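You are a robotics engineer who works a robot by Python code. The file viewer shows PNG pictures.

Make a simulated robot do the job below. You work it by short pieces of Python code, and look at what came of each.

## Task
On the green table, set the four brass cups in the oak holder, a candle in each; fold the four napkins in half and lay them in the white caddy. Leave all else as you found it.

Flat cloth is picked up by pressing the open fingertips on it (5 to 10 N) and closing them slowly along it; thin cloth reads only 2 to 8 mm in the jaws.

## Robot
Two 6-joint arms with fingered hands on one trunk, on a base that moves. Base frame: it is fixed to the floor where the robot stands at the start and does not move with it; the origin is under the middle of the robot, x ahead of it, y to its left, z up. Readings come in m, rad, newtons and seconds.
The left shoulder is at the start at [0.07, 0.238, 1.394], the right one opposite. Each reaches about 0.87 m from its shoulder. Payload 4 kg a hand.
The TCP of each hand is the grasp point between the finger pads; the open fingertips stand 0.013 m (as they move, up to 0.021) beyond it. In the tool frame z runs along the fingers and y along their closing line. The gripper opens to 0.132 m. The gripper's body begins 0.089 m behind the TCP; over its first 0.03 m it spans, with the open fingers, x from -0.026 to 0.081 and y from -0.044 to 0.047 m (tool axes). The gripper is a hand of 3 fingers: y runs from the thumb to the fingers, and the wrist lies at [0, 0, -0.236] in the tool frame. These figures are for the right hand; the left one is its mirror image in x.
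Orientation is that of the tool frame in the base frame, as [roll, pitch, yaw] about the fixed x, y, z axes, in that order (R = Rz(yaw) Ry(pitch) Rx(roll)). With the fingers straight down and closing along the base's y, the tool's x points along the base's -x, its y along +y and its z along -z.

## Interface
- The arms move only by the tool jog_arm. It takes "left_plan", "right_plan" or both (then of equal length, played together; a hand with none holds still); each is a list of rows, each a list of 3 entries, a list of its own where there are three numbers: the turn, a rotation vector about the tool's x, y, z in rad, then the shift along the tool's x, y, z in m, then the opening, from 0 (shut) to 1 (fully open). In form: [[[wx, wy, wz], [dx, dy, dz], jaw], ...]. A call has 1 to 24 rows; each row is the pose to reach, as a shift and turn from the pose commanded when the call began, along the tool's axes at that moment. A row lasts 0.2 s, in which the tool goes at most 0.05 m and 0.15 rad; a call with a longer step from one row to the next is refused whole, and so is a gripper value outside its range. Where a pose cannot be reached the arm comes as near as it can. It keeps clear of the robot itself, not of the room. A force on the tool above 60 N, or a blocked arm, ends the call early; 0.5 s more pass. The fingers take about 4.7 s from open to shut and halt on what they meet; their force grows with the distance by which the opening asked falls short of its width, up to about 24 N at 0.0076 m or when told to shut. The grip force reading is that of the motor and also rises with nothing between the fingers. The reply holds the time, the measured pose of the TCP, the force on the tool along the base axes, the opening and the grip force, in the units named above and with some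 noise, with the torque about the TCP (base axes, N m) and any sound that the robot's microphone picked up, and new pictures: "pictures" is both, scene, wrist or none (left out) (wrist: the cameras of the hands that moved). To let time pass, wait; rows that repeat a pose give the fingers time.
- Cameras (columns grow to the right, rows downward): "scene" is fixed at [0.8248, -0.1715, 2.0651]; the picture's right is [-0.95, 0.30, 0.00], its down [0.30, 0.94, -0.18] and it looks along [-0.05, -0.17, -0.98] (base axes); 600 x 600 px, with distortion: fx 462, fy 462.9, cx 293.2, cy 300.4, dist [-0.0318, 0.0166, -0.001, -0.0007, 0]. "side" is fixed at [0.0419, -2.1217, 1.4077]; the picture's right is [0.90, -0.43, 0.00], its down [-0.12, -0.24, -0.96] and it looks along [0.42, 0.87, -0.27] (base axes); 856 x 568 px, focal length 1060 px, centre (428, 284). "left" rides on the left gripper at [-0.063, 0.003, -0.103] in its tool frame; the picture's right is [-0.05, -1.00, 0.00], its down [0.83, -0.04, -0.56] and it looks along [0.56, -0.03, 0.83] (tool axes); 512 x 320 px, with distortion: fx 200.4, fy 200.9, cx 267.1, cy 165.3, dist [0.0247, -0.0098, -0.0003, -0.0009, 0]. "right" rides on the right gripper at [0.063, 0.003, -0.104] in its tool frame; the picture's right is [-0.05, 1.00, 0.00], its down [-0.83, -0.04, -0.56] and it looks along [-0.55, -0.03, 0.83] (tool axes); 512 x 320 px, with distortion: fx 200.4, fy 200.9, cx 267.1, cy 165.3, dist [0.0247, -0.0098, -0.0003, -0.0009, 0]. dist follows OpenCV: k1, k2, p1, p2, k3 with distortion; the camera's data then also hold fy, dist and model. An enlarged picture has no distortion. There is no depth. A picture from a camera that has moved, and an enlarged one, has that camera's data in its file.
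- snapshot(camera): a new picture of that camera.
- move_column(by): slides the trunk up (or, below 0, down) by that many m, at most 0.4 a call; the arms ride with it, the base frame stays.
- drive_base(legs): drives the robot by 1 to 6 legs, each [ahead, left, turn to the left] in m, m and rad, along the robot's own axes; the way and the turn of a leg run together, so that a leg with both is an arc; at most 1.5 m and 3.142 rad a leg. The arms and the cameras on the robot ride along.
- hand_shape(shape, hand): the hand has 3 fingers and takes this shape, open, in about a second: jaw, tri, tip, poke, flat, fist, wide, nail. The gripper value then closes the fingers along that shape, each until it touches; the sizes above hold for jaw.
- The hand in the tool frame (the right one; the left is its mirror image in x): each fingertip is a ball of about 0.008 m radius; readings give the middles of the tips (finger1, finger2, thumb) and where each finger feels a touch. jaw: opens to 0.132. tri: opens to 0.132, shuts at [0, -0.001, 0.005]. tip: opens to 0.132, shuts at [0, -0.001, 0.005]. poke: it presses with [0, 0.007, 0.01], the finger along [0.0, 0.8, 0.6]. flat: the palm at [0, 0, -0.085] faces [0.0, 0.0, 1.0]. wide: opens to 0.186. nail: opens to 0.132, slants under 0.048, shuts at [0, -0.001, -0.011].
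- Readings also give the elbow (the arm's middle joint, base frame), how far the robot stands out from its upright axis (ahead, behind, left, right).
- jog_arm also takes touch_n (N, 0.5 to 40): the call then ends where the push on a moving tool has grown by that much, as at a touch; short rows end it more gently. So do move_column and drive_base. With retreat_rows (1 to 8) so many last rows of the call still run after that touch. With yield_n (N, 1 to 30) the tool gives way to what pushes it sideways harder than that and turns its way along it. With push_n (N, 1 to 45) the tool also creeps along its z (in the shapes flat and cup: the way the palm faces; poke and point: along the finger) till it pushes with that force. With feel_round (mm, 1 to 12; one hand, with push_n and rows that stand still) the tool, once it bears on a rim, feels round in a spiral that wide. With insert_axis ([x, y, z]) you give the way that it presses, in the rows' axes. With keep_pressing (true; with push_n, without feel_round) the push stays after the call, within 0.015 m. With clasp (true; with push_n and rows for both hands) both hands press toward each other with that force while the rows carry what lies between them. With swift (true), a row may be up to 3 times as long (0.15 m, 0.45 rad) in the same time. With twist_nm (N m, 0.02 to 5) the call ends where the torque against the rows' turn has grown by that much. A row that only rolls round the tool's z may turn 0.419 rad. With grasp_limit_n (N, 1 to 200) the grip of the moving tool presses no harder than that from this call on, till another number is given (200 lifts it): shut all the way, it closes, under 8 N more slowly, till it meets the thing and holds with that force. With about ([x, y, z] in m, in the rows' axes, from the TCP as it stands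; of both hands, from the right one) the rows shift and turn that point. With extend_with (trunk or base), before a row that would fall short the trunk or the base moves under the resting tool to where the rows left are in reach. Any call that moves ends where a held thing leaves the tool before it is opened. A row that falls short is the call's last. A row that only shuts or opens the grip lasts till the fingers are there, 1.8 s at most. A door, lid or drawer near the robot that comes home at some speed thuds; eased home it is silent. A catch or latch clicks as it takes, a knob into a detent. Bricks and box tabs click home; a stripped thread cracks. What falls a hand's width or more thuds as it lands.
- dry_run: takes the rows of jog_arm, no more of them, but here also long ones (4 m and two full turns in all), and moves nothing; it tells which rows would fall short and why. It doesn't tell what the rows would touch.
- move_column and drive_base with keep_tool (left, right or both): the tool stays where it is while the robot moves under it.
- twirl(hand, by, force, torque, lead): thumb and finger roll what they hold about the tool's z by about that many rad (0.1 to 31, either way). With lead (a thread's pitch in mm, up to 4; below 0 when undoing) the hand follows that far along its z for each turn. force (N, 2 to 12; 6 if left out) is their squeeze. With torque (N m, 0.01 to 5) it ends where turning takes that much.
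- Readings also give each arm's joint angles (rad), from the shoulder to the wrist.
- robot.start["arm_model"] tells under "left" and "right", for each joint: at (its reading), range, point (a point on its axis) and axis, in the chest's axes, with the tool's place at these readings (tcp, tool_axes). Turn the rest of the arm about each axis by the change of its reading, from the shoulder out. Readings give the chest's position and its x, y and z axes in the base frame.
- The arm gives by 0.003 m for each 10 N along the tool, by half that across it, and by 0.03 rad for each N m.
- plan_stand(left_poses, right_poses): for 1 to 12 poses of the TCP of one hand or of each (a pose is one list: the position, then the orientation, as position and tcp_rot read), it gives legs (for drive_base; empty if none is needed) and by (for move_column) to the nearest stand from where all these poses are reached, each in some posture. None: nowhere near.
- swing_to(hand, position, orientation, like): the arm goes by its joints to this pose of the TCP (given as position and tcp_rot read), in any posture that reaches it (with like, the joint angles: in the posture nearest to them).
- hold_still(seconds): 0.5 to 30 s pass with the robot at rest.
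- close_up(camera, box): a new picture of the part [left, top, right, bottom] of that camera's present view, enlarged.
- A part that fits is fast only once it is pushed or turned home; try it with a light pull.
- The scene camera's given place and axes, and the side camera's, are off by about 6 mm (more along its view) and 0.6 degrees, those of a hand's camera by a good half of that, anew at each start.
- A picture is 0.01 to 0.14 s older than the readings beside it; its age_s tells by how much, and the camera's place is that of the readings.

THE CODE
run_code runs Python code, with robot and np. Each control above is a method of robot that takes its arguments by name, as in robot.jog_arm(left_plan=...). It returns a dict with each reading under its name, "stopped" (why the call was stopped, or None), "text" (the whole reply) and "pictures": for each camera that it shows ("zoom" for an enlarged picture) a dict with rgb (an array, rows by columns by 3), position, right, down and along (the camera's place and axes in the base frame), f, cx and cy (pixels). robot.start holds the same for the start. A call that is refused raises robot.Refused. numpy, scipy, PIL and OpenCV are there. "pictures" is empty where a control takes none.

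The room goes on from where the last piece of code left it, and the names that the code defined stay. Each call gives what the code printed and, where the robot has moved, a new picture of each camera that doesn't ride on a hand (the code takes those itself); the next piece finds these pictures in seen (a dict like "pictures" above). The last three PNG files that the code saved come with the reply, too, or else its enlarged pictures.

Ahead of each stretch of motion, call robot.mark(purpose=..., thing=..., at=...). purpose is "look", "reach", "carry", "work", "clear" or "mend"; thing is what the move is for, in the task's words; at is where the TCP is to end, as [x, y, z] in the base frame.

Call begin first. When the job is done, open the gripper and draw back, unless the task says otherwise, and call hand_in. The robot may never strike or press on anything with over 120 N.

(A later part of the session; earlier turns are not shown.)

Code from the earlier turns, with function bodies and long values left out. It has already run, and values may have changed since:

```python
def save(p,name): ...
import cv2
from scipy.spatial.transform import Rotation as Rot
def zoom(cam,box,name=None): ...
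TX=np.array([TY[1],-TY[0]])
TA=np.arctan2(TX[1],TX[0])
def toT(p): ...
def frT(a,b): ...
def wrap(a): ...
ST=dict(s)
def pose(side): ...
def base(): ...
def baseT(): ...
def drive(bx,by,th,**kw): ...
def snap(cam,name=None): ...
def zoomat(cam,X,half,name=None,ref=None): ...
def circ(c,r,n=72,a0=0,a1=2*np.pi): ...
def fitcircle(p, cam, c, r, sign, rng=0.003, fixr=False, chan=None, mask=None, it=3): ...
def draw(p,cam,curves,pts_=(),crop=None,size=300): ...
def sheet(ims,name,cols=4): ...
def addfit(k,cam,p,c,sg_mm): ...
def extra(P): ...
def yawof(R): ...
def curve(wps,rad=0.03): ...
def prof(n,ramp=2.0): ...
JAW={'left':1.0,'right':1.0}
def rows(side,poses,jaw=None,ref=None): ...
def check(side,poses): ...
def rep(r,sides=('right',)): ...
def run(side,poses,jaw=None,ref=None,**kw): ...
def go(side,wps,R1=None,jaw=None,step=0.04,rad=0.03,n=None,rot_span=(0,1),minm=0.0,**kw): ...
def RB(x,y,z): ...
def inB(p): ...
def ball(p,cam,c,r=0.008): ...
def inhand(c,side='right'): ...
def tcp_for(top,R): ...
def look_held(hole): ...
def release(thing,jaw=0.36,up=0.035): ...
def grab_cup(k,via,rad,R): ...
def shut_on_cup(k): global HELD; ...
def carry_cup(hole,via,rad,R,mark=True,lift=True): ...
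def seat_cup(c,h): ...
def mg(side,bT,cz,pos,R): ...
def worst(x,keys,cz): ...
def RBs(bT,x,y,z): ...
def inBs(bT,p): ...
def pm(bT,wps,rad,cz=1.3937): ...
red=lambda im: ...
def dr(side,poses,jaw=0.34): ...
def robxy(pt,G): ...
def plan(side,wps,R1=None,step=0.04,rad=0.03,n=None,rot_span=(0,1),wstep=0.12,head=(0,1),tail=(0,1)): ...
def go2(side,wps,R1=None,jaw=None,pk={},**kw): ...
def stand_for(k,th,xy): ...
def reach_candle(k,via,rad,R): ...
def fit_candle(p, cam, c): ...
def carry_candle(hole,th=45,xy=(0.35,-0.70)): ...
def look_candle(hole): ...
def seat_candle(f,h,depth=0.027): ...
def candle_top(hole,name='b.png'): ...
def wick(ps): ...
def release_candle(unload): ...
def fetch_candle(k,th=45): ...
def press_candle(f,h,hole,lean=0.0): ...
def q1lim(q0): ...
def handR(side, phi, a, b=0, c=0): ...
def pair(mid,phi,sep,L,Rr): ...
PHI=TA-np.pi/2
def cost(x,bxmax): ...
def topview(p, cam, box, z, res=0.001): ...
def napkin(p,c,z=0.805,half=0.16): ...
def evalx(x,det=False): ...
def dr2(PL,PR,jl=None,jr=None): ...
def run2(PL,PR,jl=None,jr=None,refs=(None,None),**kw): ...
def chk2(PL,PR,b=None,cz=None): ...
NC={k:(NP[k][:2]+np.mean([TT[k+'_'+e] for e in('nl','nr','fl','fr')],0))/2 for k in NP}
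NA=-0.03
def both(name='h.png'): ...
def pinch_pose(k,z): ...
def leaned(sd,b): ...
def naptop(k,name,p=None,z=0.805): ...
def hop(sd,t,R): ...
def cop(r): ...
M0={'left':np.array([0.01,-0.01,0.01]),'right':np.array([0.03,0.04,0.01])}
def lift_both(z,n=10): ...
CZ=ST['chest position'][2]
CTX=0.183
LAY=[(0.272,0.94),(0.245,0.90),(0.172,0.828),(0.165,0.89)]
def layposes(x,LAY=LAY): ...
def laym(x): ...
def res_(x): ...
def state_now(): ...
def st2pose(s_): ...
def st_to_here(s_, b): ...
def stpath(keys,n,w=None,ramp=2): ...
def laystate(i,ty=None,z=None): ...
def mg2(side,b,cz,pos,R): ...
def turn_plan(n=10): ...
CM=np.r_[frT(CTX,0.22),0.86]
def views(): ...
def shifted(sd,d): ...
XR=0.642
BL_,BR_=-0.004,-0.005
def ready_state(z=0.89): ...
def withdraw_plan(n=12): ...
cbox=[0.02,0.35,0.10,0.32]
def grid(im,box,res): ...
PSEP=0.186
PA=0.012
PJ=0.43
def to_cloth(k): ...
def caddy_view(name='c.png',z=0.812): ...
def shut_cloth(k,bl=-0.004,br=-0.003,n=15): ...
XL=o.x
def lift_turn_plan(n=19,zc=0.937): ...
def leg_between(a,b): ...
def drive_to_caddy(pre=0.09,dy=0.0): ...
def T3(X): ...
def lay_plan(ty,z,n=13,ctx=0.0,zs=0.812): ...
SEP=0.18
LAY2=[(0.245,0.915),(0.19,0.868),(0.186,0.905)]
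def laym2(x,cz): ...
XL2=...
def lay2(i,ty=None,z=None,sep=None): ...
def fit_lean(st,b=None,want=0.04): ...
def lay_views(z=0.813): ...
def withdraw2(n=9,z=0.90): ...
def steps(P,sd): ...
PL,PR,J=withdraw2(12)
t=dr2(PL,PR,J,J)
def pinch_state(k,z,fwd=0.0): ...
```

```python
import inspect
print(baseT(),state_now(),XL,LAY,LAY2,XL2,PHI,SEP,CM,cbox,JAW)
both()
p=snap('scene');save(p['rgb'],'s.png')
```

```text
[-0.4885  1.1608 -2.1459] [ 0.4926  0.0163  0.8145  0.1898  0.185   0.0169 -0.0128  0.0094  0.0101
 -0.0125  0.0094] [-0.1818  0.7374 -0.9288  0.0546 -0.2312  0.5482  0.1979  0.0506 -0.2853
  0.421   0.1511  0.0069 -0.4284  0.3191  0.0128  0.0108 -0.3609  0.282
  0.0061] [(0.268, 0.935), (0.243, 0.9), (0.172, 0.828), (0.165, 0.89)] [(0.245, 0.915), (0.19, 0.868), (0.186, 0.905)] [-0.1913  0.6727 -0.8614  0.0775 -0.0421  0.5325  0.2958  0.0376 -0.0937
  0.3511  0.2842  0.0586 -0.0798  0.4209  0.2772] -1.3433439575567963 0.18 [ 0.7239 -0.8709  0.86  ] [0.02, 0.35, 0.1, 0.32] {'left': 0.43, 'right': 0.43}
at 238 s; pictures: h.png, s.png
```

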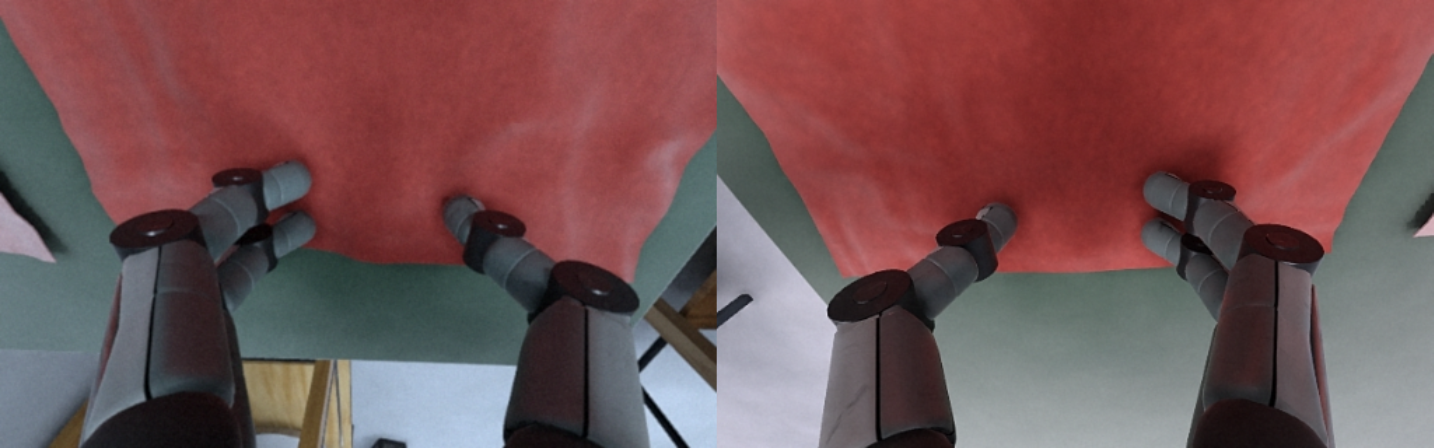

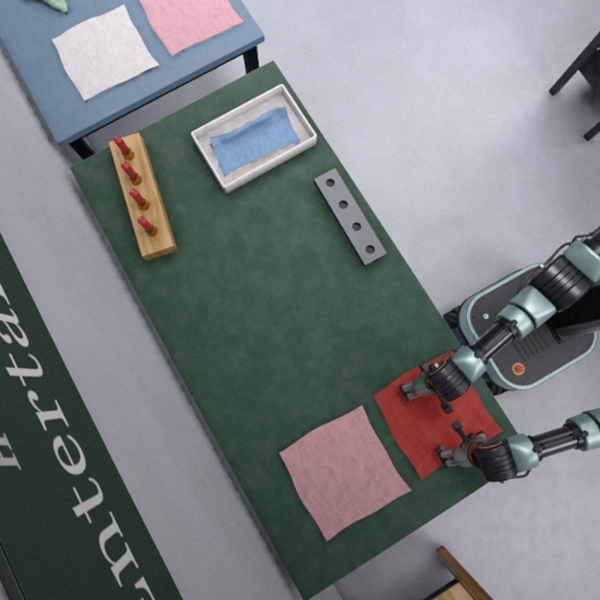

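```python
r=shut_cloth('red',bl=+0.004,br=-0.004)
```

```text
left t 241.6 stop None pos [0.4759, 0.1073, 0.8121] rot [3.135, 0.014, 1.771] F [0.5, 0.7, 8.7] w 0.0103 gf 23.7
right t 241.6 stop None pos [0.5088, -0.0747, 0.8145] rot [3.128, -0.01, 1.77] F [0.8, 1.1, 2.8] w 0.0042 gf 23.7
    {'left_mean force': [0.87, -0.05, 5.62], 'right_mean force': [-0.21, 0.11, 5.84], "left joints allow a turn about the tool's z of": [3.142, -2.793], "right joints allow a turn about the tool's z of": [2.793, -3.142]}
[[-0.0123, -0.0034, 0.0031], [0.0123, 0.004, -0.0003], [0.0002, -0.0119, 0.0002]] [[0.0124, 0.0055, 0.0047], [-0.0121, 0.0065, 0.0037], [0.0004, -0.0077, 0.0018]]
at 242 s; pictures: scene, side, h.png, b.png, a.png
```

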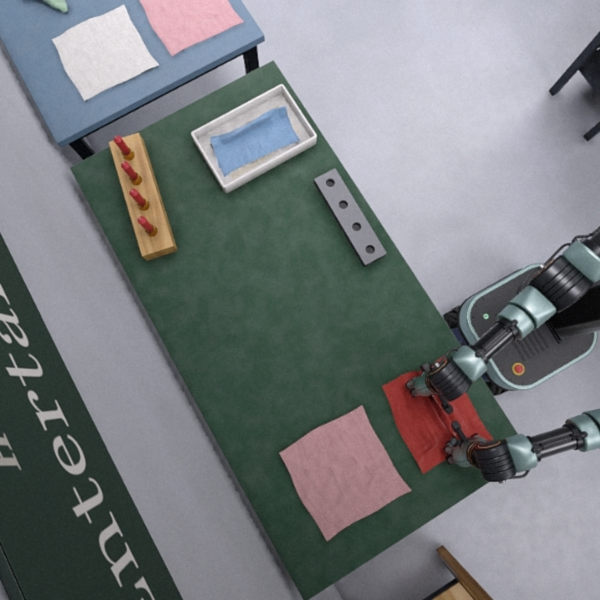

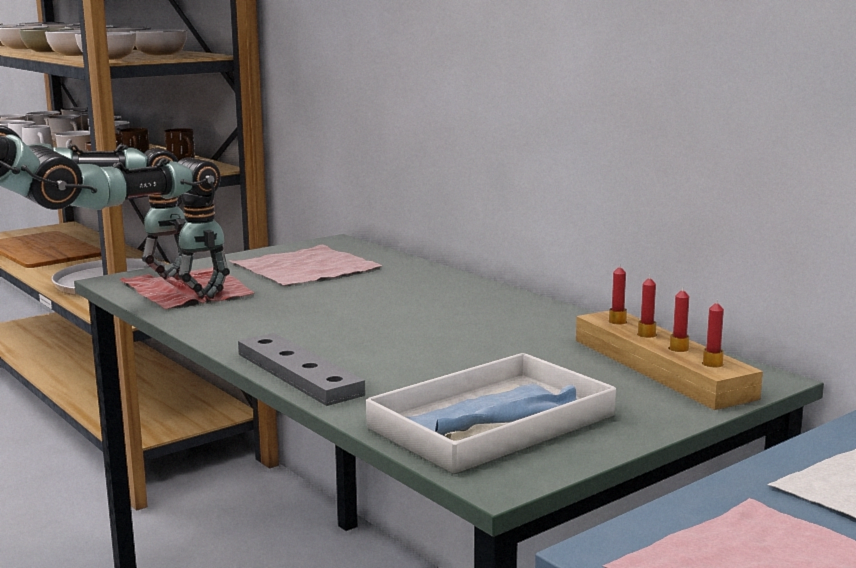

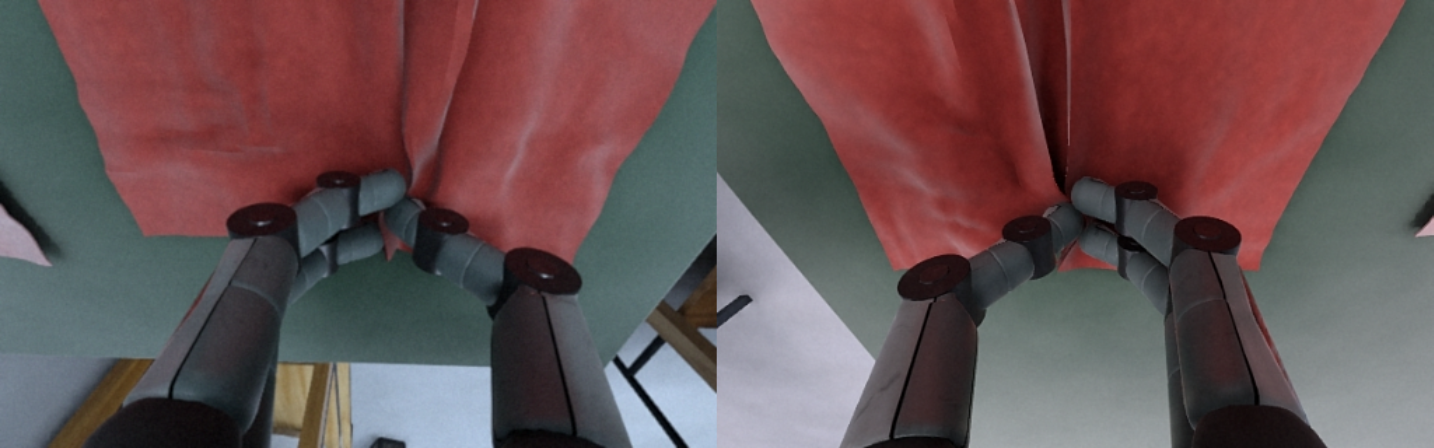

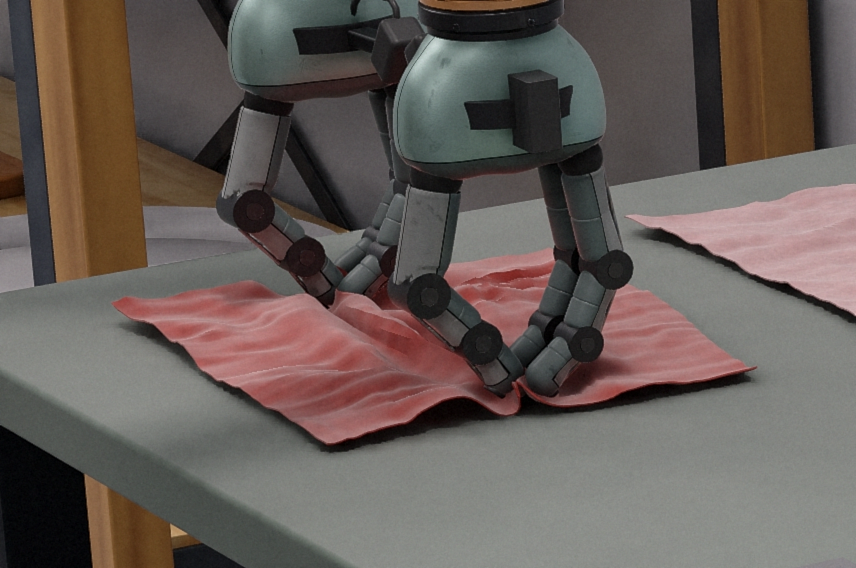

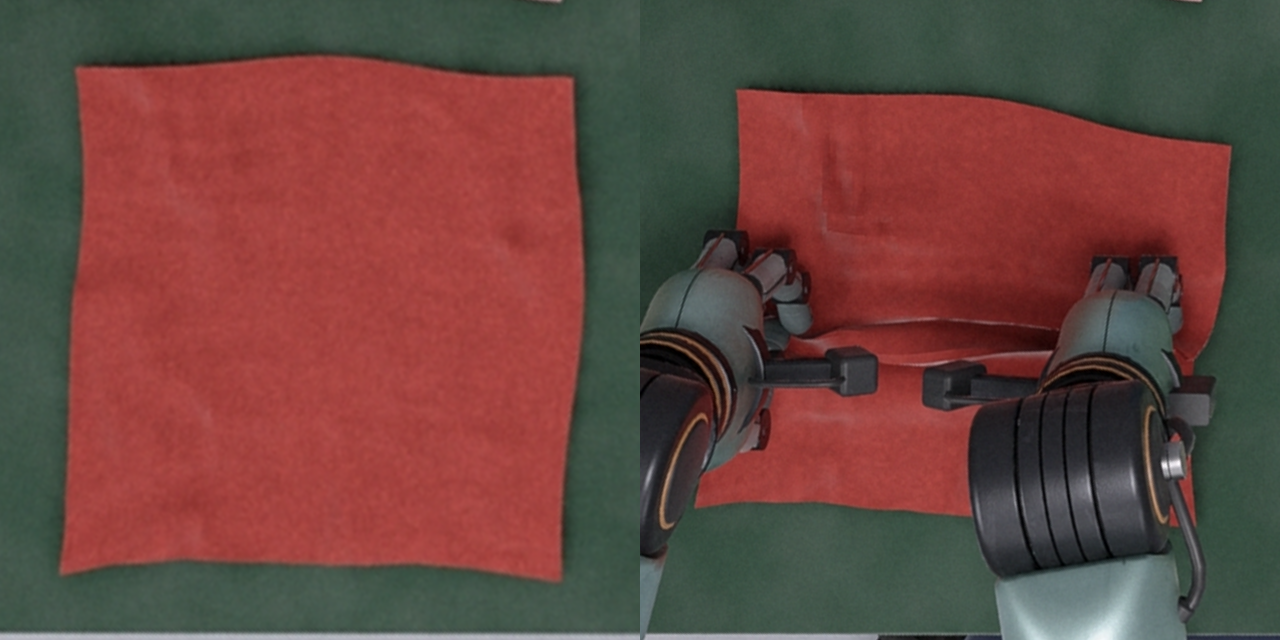

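```python
pL=snap('left');pR=snap('right');pS=zoomat('scene',np.r_[frT(*NC['red']),0.81],70)
c=NC['red'];nb=[c[0]-0.14,c[0]+0.14,c[1]-0.15,c[1]+0.15]
save(np.hstack([grid(topview(p,cn,nb,0.806,0.0005)[0],nb,0.0005) for p,cn in ((pL,'left'),(pR,'right'),(pS,'scene'))]),'c.png')
for sd in('left','right'):
    p,R=pose(sd);print(sd,toT(p),[toT(p+R@np.array(t)) for t in ST[sd+'_fingertips']])
zoom('left',[150,70,370,210],'a.png');zoom('right',[150,70,370,210],'b.png')
print(r['text'])
```

```text
left [0.162  1.2289] [array([0.1582, 1.2167]), array([0.1663, 1.2411]), array([0.1501, 1.2295])]
right [0.153  1.0442] [array([0.1589, 1.0565]), array([0.1592, 1.032 ]), array([0.1453, 1.0448])]
time_s: 241.6
left_position: [0.4759, 0.1073, 0.8121]
left_tcp_rot: [3.135, 0.014, 1.771]
left_wrist_force: [0.5, 0.7, 8.7]
left_mean force: [0.87, -0.05, 5.62]
left_moment: [-0.08, -0.01, 0.05]
left_gripper_width: 0.0103
left_gripper_force: 23.7
left_shape: jaw
left_fingertips: [[-0.0123, -0.0034, 0.0031], [0.0123, 0.004, -0.0003], [0.0002, -0.0119, 0.0002]]
left_joint angles: [0.939, -0.239, 0.0, 0.546, -0.129, -1.487, 0.213]
left_elbow: [0.159, 0.118, 1.102]
right_position: [0.5088, -0.0747, 0.8145]
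right_tcp_rot: [3.128, -0.01, 1.77]
right_wrist_force: [0.8, 1.1, 2.8]
right_mean force: [-0.21, 0.11, 5.84]
right_moment: [0.06, 0.02, 0.0]
right_gripper_width: 0.0042
right_gripper_force: 23.7
right_shape: jaw
right_fingertips: [[0.0124, 0.0055, 0.0047], [-0.0121, 0.0065, 0.0037], [0.0004, -0.0077, 0.0018]]
right_joint angles: [0.906, -0.239, 0.0, 0.616, -0.14, -1.518, 0.185]
right_elbow: [0.214, -0.201, 1.093]
left joints allow a turn about the tool's z of: [3.142, -2.793]
right joints allow a turn about the tool's z of: [2.793, -3.142]
trunk travel left (down, up): [-0.708, 0.232]
robot x, y, heading: [-0.1424, -0.1057, 0.191]
stands out: [0.7, 0.27, 0.3, 0.3]
chest position: [-0.1409, -0.1038, 1.2618]
chest axes: [[0.9821, 0.1883, -0.0024], [-0.1883, 0.9821, -0.0002], [0.0023, 0.0007, 1.0]]
at 242 s; pictures: c.png, a.png, b.png
```

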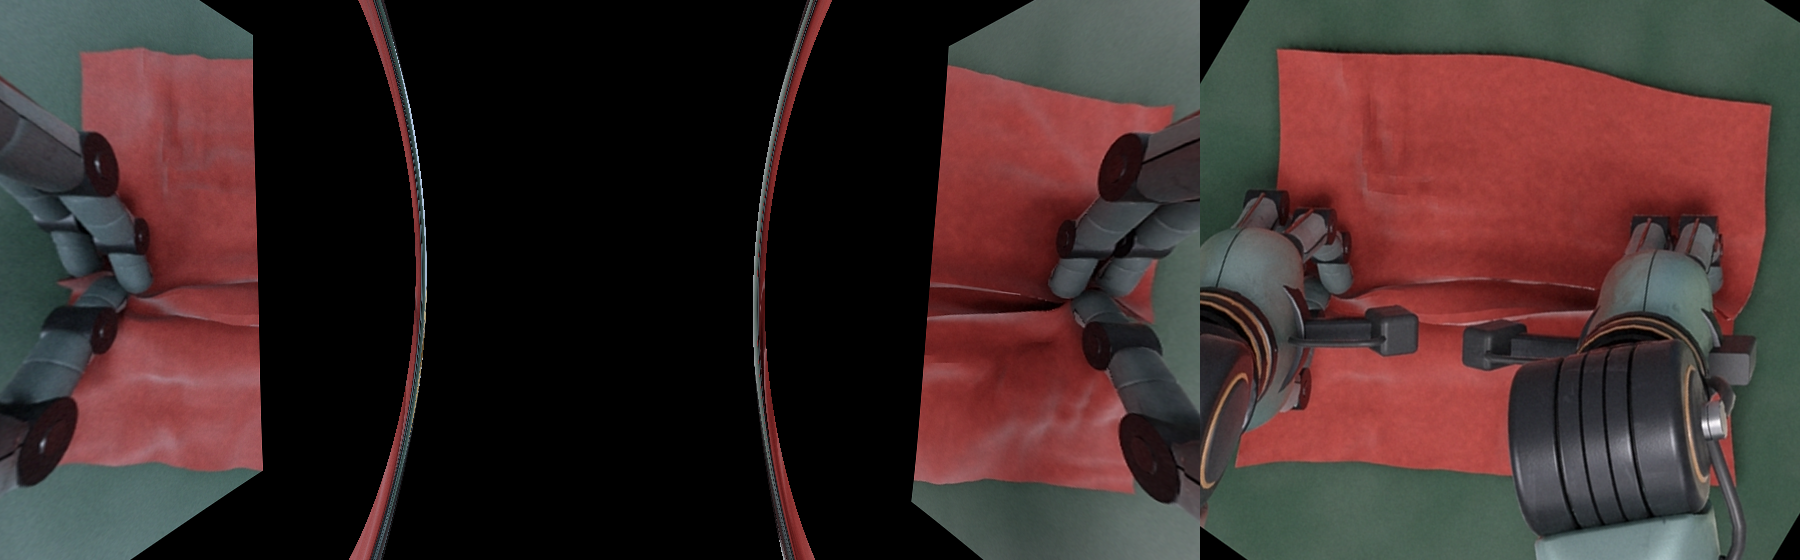

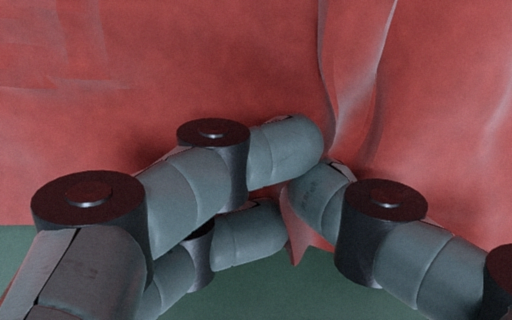

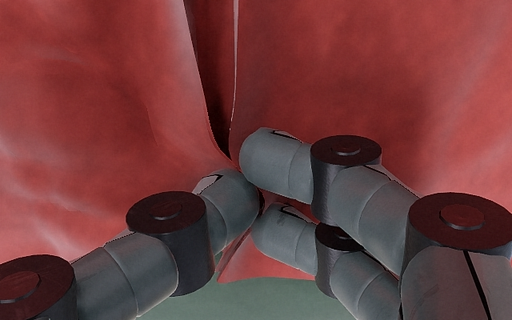

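```python
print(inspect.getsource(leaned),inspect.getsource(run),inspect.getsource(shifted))
s0=state_now();print(s0)
pl,Rl=pose('left')
phi=TA+NA
Rn=handR('left',phi,0.010,0.012,0.0)
tgt=np.r_[frT(0.1685,1.2285),0.823]
P=[]
from scipy.spatial.transform import Slerp
sl=Slerp([0,1],Rot.from_matrix([Rl,Rn]))
for u,h in zip([0.0,0.15,0.45,0.75,1,1],[0.4,0.85,1,1,1,0.7]):
    q=pl+(tgt-pl)*u;q[2]=pl[2]+(tgt[2]-pl[2])*h;P.append((q,sl(u).as_matrix()))
print([mg2('left',base(),CZ,*p)[0].round(3) for p in P])
print(robot.dry_run(left_plan=rows('left',P,0.21))['text'])
```

```text
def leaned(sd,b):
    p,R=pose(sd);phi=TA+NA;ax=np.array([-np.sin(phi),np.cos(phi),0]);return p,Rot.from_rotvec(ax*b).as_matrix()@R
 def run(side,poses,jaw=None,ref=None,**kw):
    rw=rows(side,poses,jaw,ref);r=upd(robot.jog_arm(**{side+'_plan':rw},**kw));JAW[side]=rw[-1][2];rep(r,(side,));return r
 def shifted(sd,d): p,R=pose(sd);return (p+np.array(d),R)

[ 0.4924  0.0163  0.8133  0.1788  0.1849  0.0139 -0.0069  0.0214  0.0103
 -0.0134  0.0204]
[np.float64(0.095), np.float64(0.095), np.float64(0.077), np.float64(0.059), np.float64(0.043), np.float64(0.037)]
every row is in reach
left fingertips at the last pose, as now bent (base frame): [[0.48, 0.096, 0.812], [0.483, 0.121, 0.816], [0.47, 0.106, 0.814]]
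at 242 s; pictures: scene, side
```

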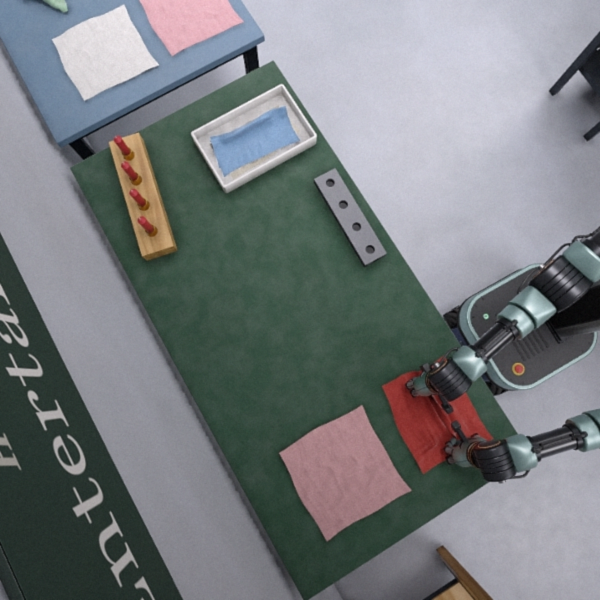

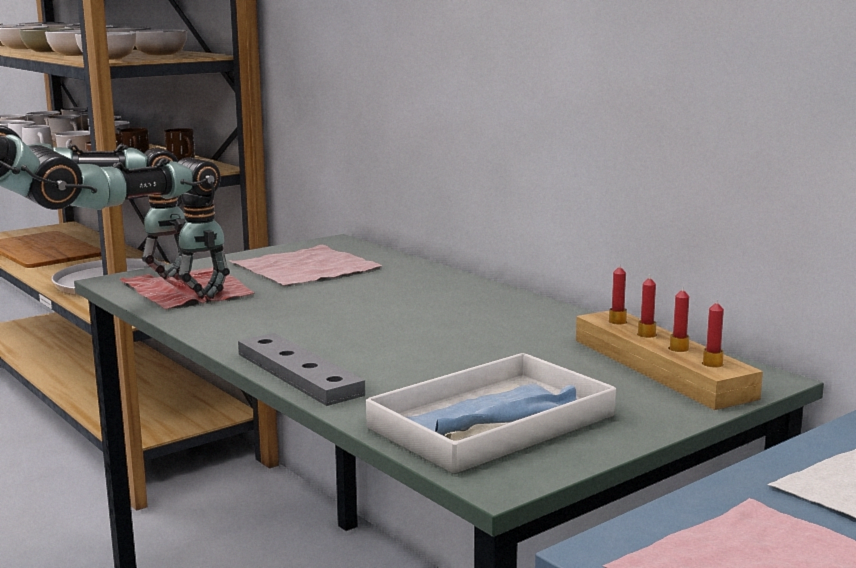

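```python
P=[]
for u,h in zip([0.0,0.15,0.45,0.75,1,1],[0.5,1.0,1.2,1.25,1.2,1.05]):
    q=pl+(tgt-pl)*u;q[2]=pl[2]+(tgt[2]-pl[2])*h;P.append((q,sl(u).as_matrix()))
robot.mark(purpose='mend',thing='napkin',at=[*map(float,tgt[:2]),0.815])
r=run('left',P,0.21)
M0['left']=np.array(r['left_moment'])
def flaps(k='red',name='c.png'):
    pL=snap('left');pR=snap('right');pS=zoomat('scene',np.r_[frT(*NC[k]),0.81],70)
    c=NC[k];nb=[c[0]-0.14,c[0]+0.14,c[1]-0.15,c[1]+0.15]
    A=[topview(p,cn,nb,0.806,0.0005)[0] for p,cn in ((pL,'left'),(pR,'right'),(pS,'scene'))]
    save(np.hstack([A[0][:,:300],A[1][:,300:],A[2]]),name)
    save(cv2.resize(np.hstack([pL['rgb'],pR['rgb']]),None,fx=1.4,fy=1.4),'h.png')
    for sd in('left','right'):
        p,R=pose(sd);print(sd,toT(p),p[2],[np.r_[toT(p+R@np.array(t)),(p+R@np.array(t))[2]] for t in ST[sd+'_fingertips']])
    print('top row tx',nb[1],'0.5 mm/px')
flaps()
```

```text
left t 243.2 stop None pos [0.4816, 0.1085, 0.8191] rot [-3.128, 0.007, 1.766] F [0.0, -0.2, 0.1] w 0.0289 gf 0.0
    {"left joints allow a turn about the tool's z of": [3.142, -2.793]}
left [0.1678 1.2288] 0.8191 [array([0.1894, 1.2157, 0.8143]), array([0.1903, 1.2399, 0.814 ]), array([0.1444, 1.2298, 0.815 ])]
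right [0.1534 1.0439] 0.8145 [array([0.158 , 1.056 , 0.8122]), array([0.1596, 1.0316, 0.8108]), array([0.1457, 1.044 , 0.812 ])]
top row tx 0.29730799632073196 0.5 mm/px
at 243 s; pictures: scene, side, c.png, h.png
```

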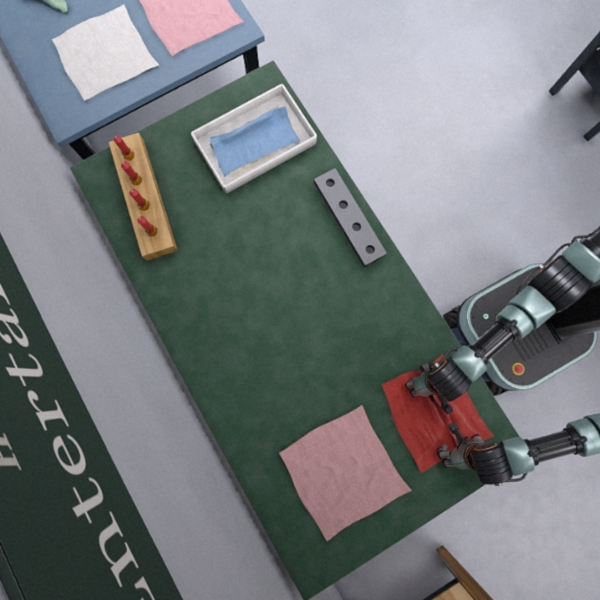

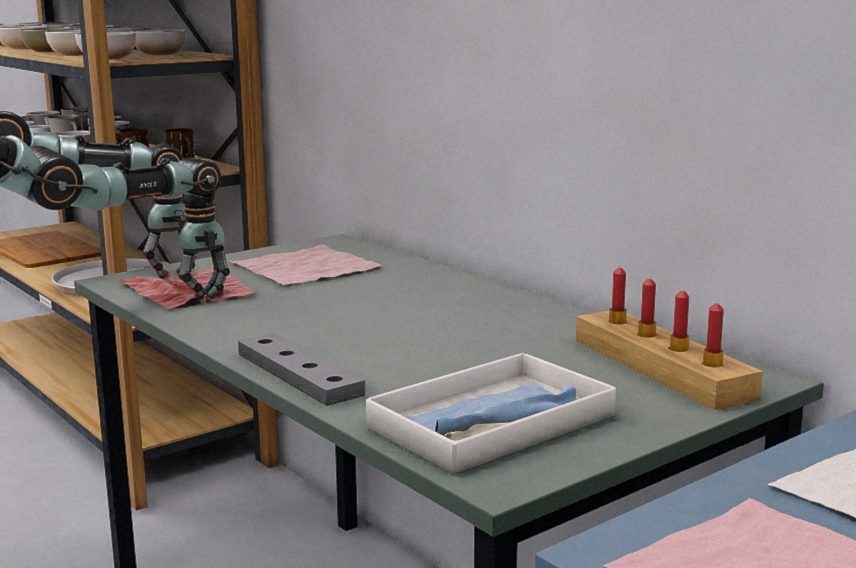

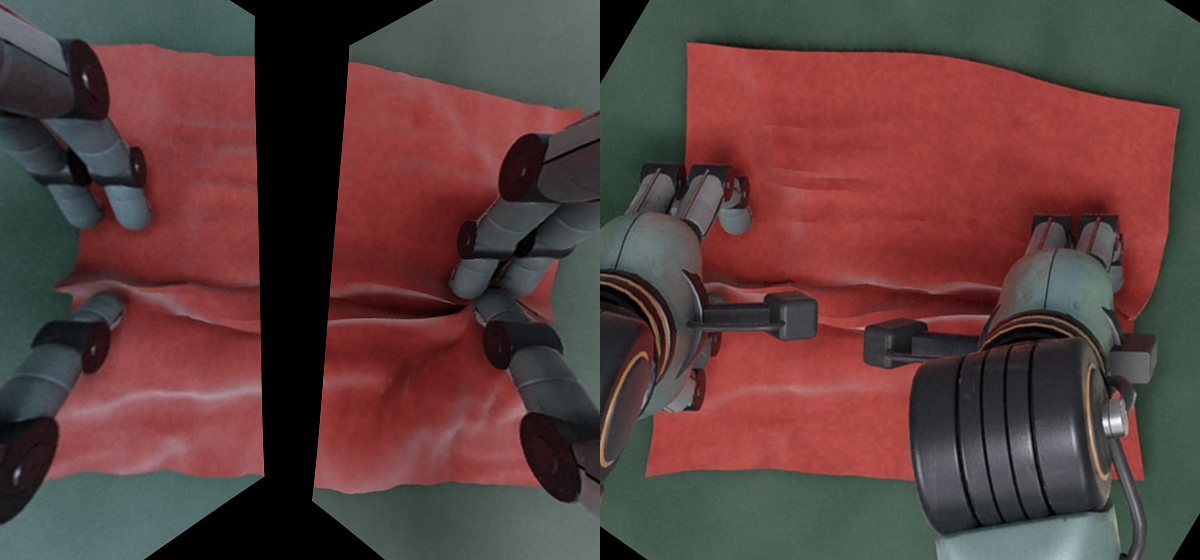

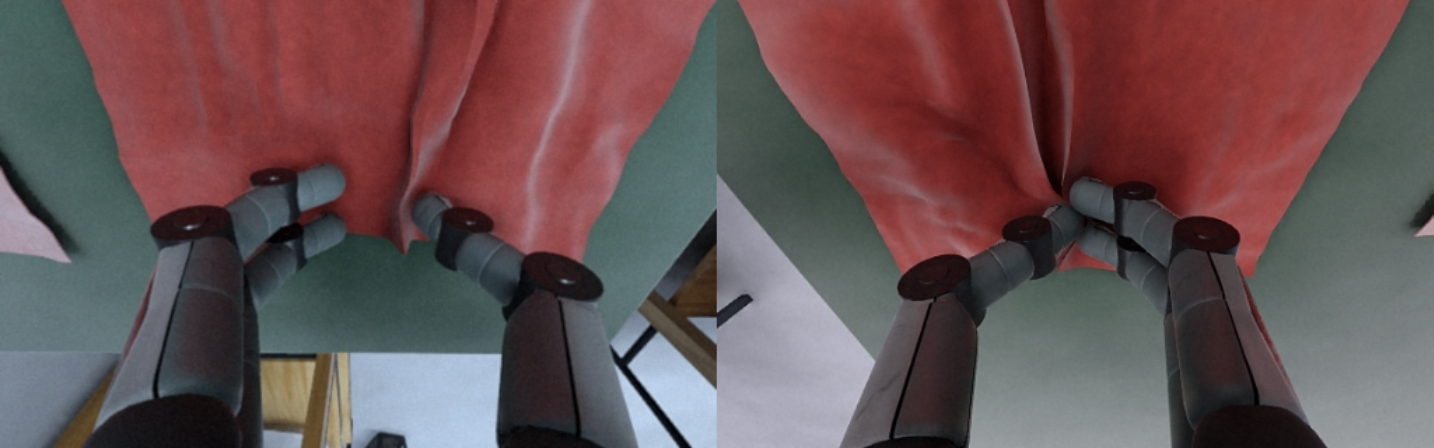

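```python
p0,R0=pose('left');t2=np.r_[frT(0.1652,1.2208),0.8175]
P=[(p0+(t2-p0)*[0.6,0.6,0]+[0,0,0.001],R0),(t2,R0)]
r=run('left',P+[P[-1]]*0,0.21)
r=run('left',[pose('left')]*4,0.21,push_n=6.5)
R=pose('left')[1];F=np.array(r['left_wrist_force']);M=np.array(r['left_moment'])-M0['left'];print('cop',-(M@np.cross([0,0,1],R[:,1]))/F[2],'lateral',(M@R[:,1])/F[2])
flaps()
```

```text
left t 244.1 stop None pos [0.4807, 0.1002, 0.8171] rot [-3.128, 0.005, 1.766] F [-0.2, -0.3, -0.1] w 0.0289 gf 0.1
    {"left joints allow a turn about the tool's z of": [3.142, -2.618]}
left t 245.4 stop None pos [0.4823, 0.0998, 0.8147] rot [-3.131, 0.007, 1.766] F [-2.4, 0.8, 7.2] w 0.0281 gf 0.1
    {'left_mean force': [-0.98, 0.64, 4.66], 'right_mean force': [0.64, 0.47, 3.45], "left joints allow a turn about the tool's z of": [3.142, -2.618]}
cop 0.0016477835618570937 lateral -0.006017805499126781
left [0.1665 1.2202] 0.8147 [array([0.1873, 1.2075, 0.8096]), array([0.1874, 1.2314, 0.8099]), array([0.1432, 1.2212, 0.8105])]
right [0.1532 1.0442] 0.8144 [array([0.1577, 1.0563, 0.8121]), array([0.1594, 1.0319, 0.8107]), array([0.1455, 1.0443, 0.8119])]
top row tx 0.29730799632073196 0.5 mm/px
at 245 s; pictures: scene, side, c.png, h.png
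```

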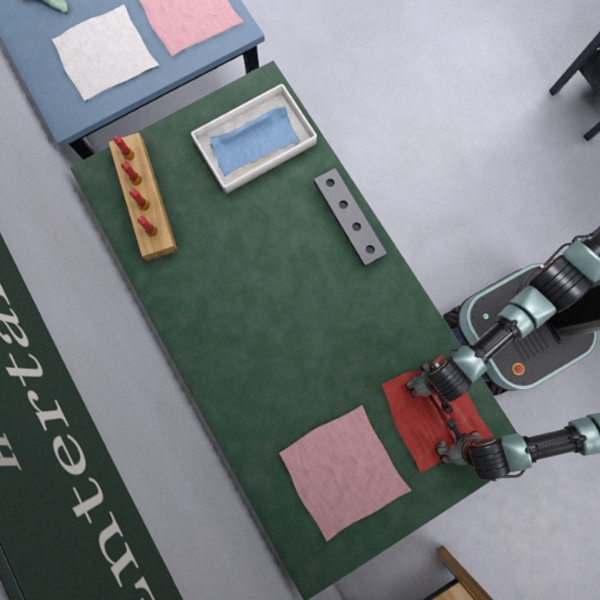

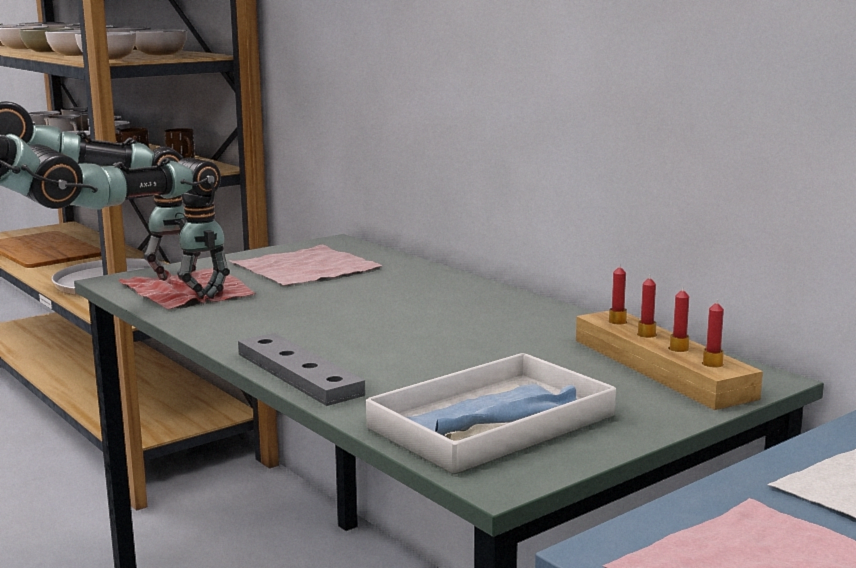

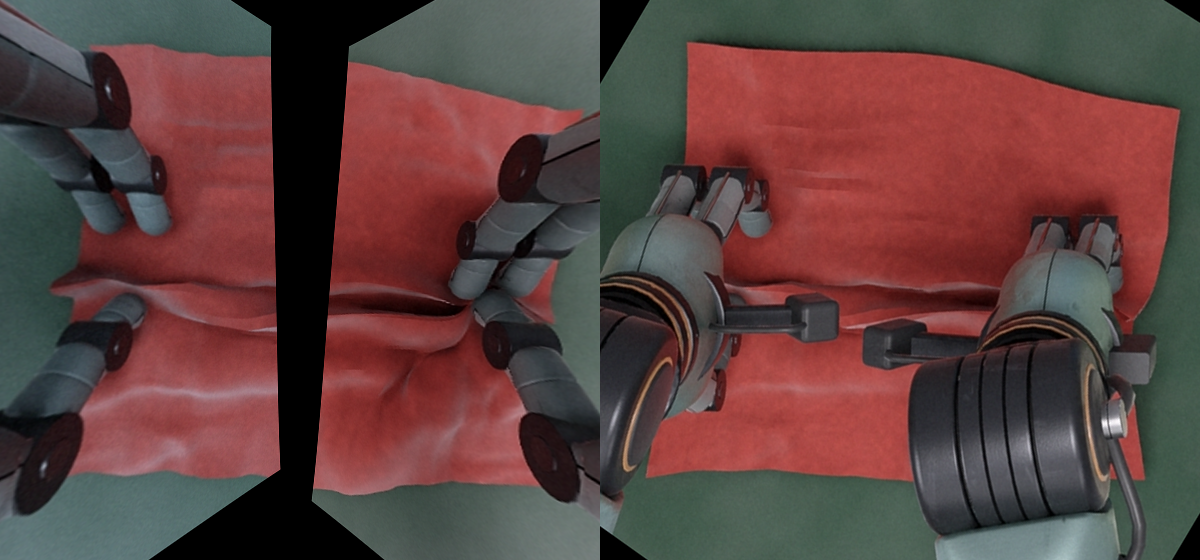

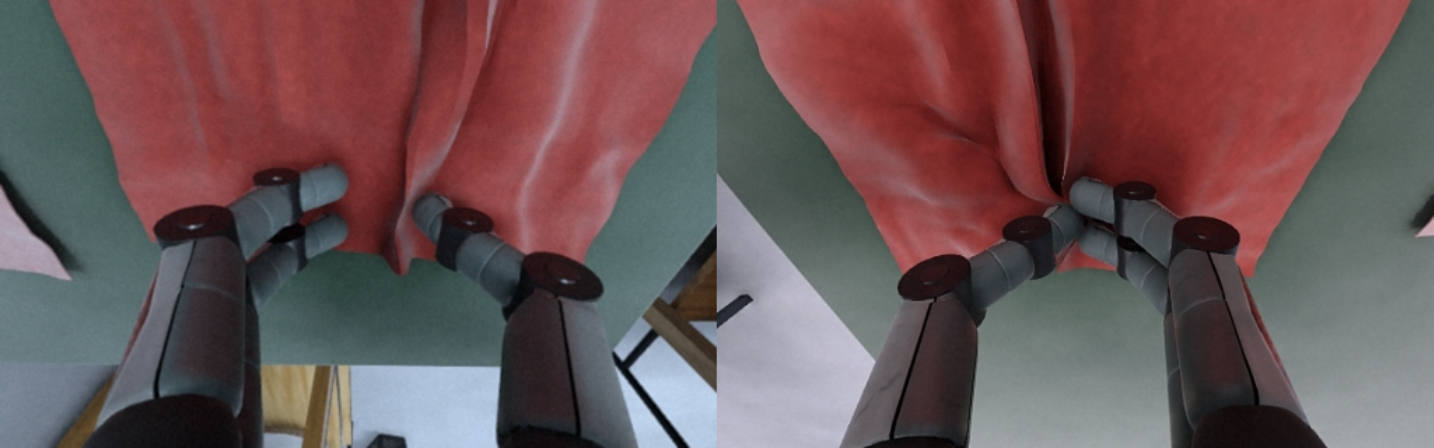

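```python
p0,R0=leaned('left',0.005)
P=[(p0-np.r_[TX[:2],0]*0.011*min(1,(i+1)/5),R0) for i in range(10)]
r=run('left',P,0.0,push_n=6,grasp_limit_n=24)
print(r['left_fingertips'])
flaps()
```

```text
left t 247.6 stop None pos [0.4709, 0.0972, 0.8136] rot [-3.126, 0.011, 1.766] F [1.2, 0.5, 6.1] w 0.0053 gf 24.1
    {'left_mean force': [2.26, 0.27, 4.55], 'right_mean force': [-0.37, 0.39, 4.39], "left joints allow a turn about the tool's z of": [3.142, -2.793]}
[[-0.0118, 0.0147, 0.0042], [0.0113, 0.0139, 0.0038], [0.0, 0.002, 0.0006]]
left [0.1548 1.2202] 0.8136 [array([0.169 , 1.2079, 0.8093]), array([0.169 , 1.231 , 0.8095]), array([0.1568, 1.2201, 0.813 ])]
right [0.1535 1.0441] 0.8144 [array([0.158 , 1.0562, 0.8121]), array([0.1597, 1.0318, 0.8107]), array([0.1458, 1.0442, 0.8119])]
top row tx 0.29730799632073196 0.5 mm/px
at 248 s; pictures: scene, side, c.png, h.png
```

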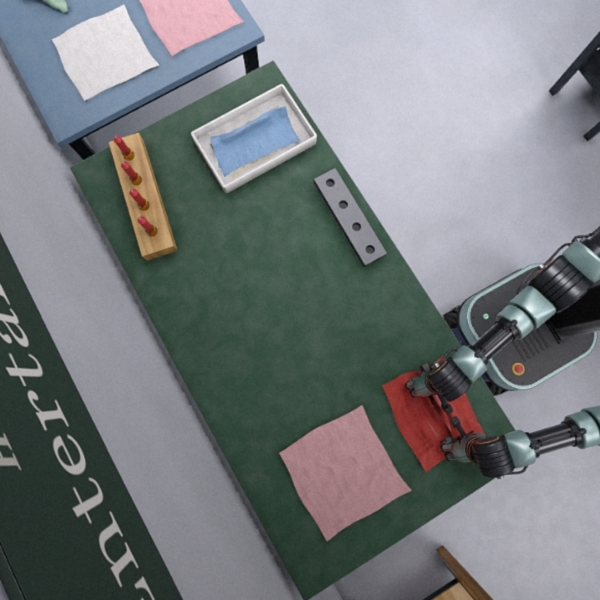

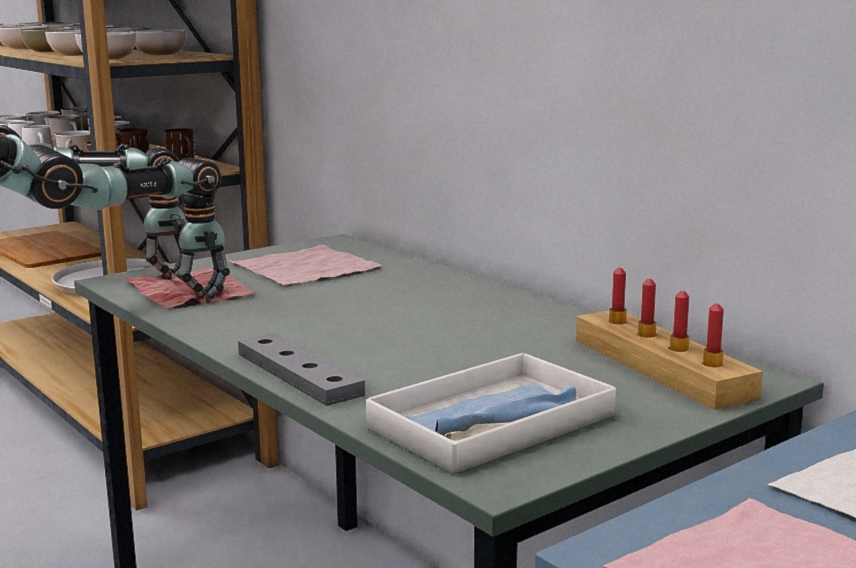

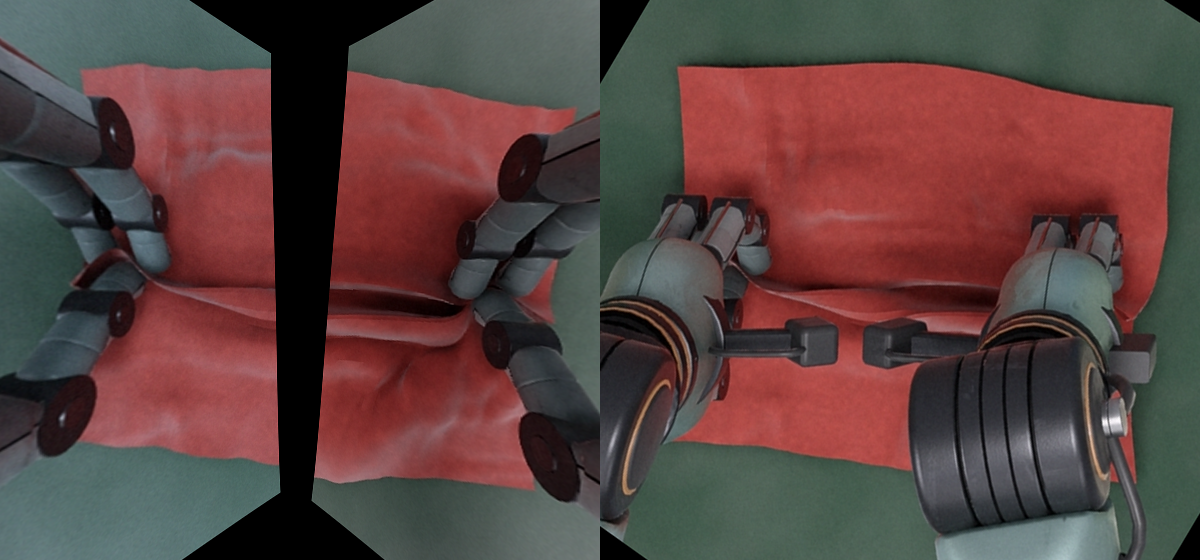

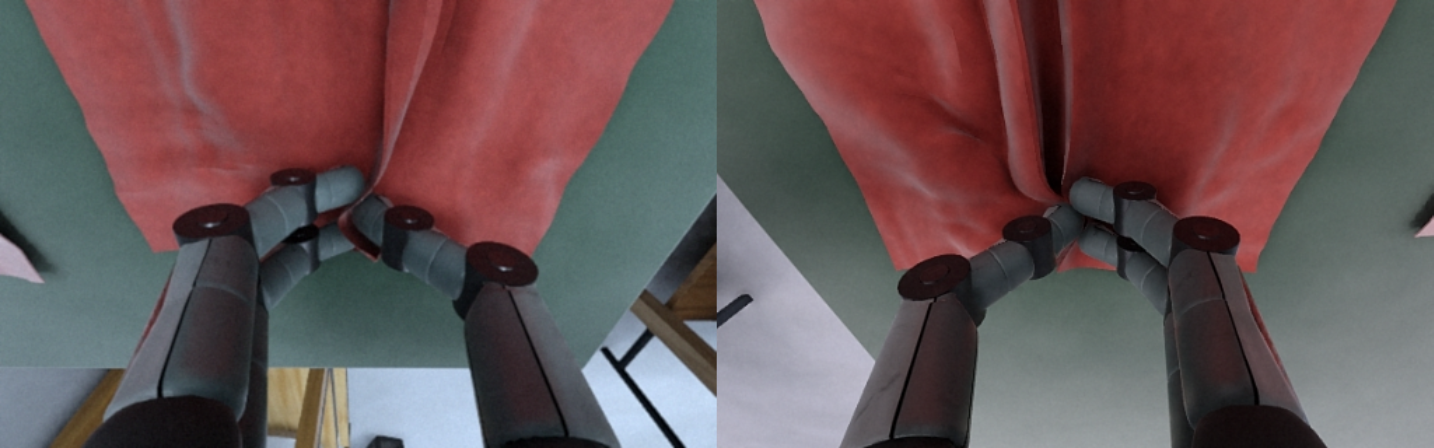

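```python
CZ=ST['chest position'][2];print(CZ)
PL,PR=lift_turn_plan(n=19,zc=0.940)
chk2(PL,PR);print(steps(PL,'left'),steps(PR,'right'));print(dr2(PL,PR,0,0))
print([round(np.linalg.norm(a[0]-b[0]),4) for a,b in zip(PL,PR)])
```

```text
1.2617
[ 0.0155  0.0034 -0.     -0.      0.0981 -0.0405]
left [0.1  0.1  0.09 0.08 0.07 0.07 0.07 0.06 0.06 0.06 0.07 0.07 0.08 0.09
 0.09 0.08 0.08 0.07 0.07]
right [0.11 0.11 0.1  0.09 0.09 0.08 0.08 0.08 0.08 0.08 0.09 0.05 0.03 0.03
 0.03 0.03 0.03 0.03 0.03]
(np.float64(0.014775845800943817), np.float64(0.10962872157645336)) (np.float64(0.017967974294494336), np.float64(0.1536666004684951))
every row is in reach
left fingertips at the last pose, as now bent (base frame): [[0.484, 0.078, 0.94], [0.494, 0.1, 0.939], [0.478, 0.094, 0.939]]
right fingertips at the last pose, as now bent (base frame): [[0.41, -0.051, 0.944], [0.403, -0.07, 0.93], [0.395, -0.057, 0.941]]
[np.float64(0.1761), np.float64(0.1761), np.float64(0.1761), np.float64(0.1761), np.float64(0.1761), np.float64(0.1761), np.float64(0.1759), np.float64(0.1756), np.float64(0.1753), np.float64(0.1751), np.float64(0.1748), np.float64(0.1746), np.float64(0.1743), np.float64(0.1741), np.float64(0.1739), np.float64(0.1736), np.float64(0.1734), np.float64(0.1732), np.float64(0.1731)]
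at 248 s; pictures: scene, side
```

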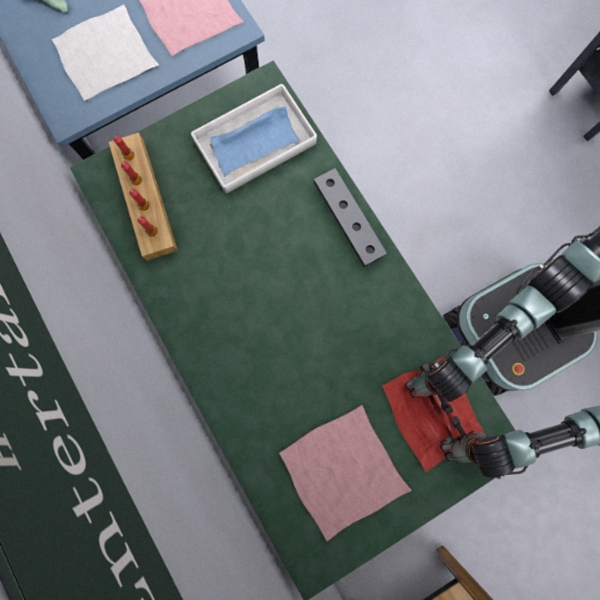

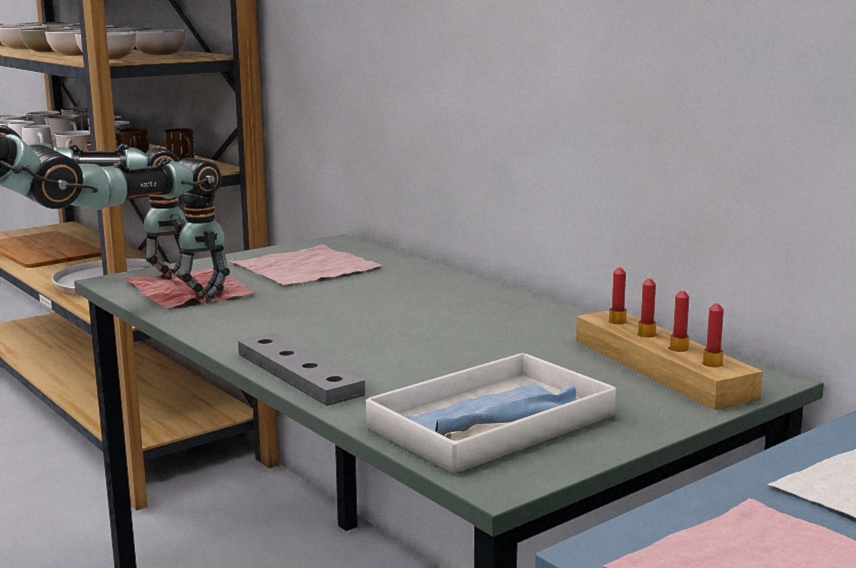

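```python
PL,PR=lift_turn_plan(n=21,zc=0.940)
print(steps(PL,'left'),steps(PR,'right'));t=dr2(PL,PR,0,0);assert 'every row' in t
robot.mark(purpose='work',thing='napkin',at=[*map(float,(PL[-1][0]+PR[-1][0])/2)])
r=run2(PL,PR,0,0)
print(r['left_fingertips'],r['right_fingertips'])
both();m=(pose('left')[0]+pose('right')[0])/2;zoomat('side',m-[0,0,0.05],70,'b.png');zoomat('scene',m-[0,0,0.05],90,'a.png')
```

```text
[ 0.0154  0.0034  0.      0.      0.0993 -0.0403]
(np.float64(0.013316952905205836), np.float64(0.09725311852189363)) (np.float64(0.01624265544226714), np.float64(0.14003152712188213))
left t 252.9 stop None pos [0.4752, 0.0952, 0.9402] rot [2.918, 0.052, 1.119] F [-0.2, -0.1, -0.5] w 0.0034 gf 24.0
right t 252.9 stop None pos [0.4022, -0.0609, 0.941] rot [-2.941, -0.546, 1.112] F [0.6, 0.0, -0.2] w 0.0034 gf 24.0
    {"left joints allow a turn about the tool's z of": [2.443, -3.491], "right joints allow a turn about the tool's z of": [2.094, -3.84]}
[[-0.0118, 0.0147, 0.0042], [0.0121, 0.0126, 0.003], [0.0, 0.002, 0.0006]] [[0.0122, 0.0025, 0.003], [-0.0119, 0.0058, 0.0037], [-0.0001, -0.0077, 0.0024]]
at 253 s; pictures: scene, side, h.png, b.png, a.png
```

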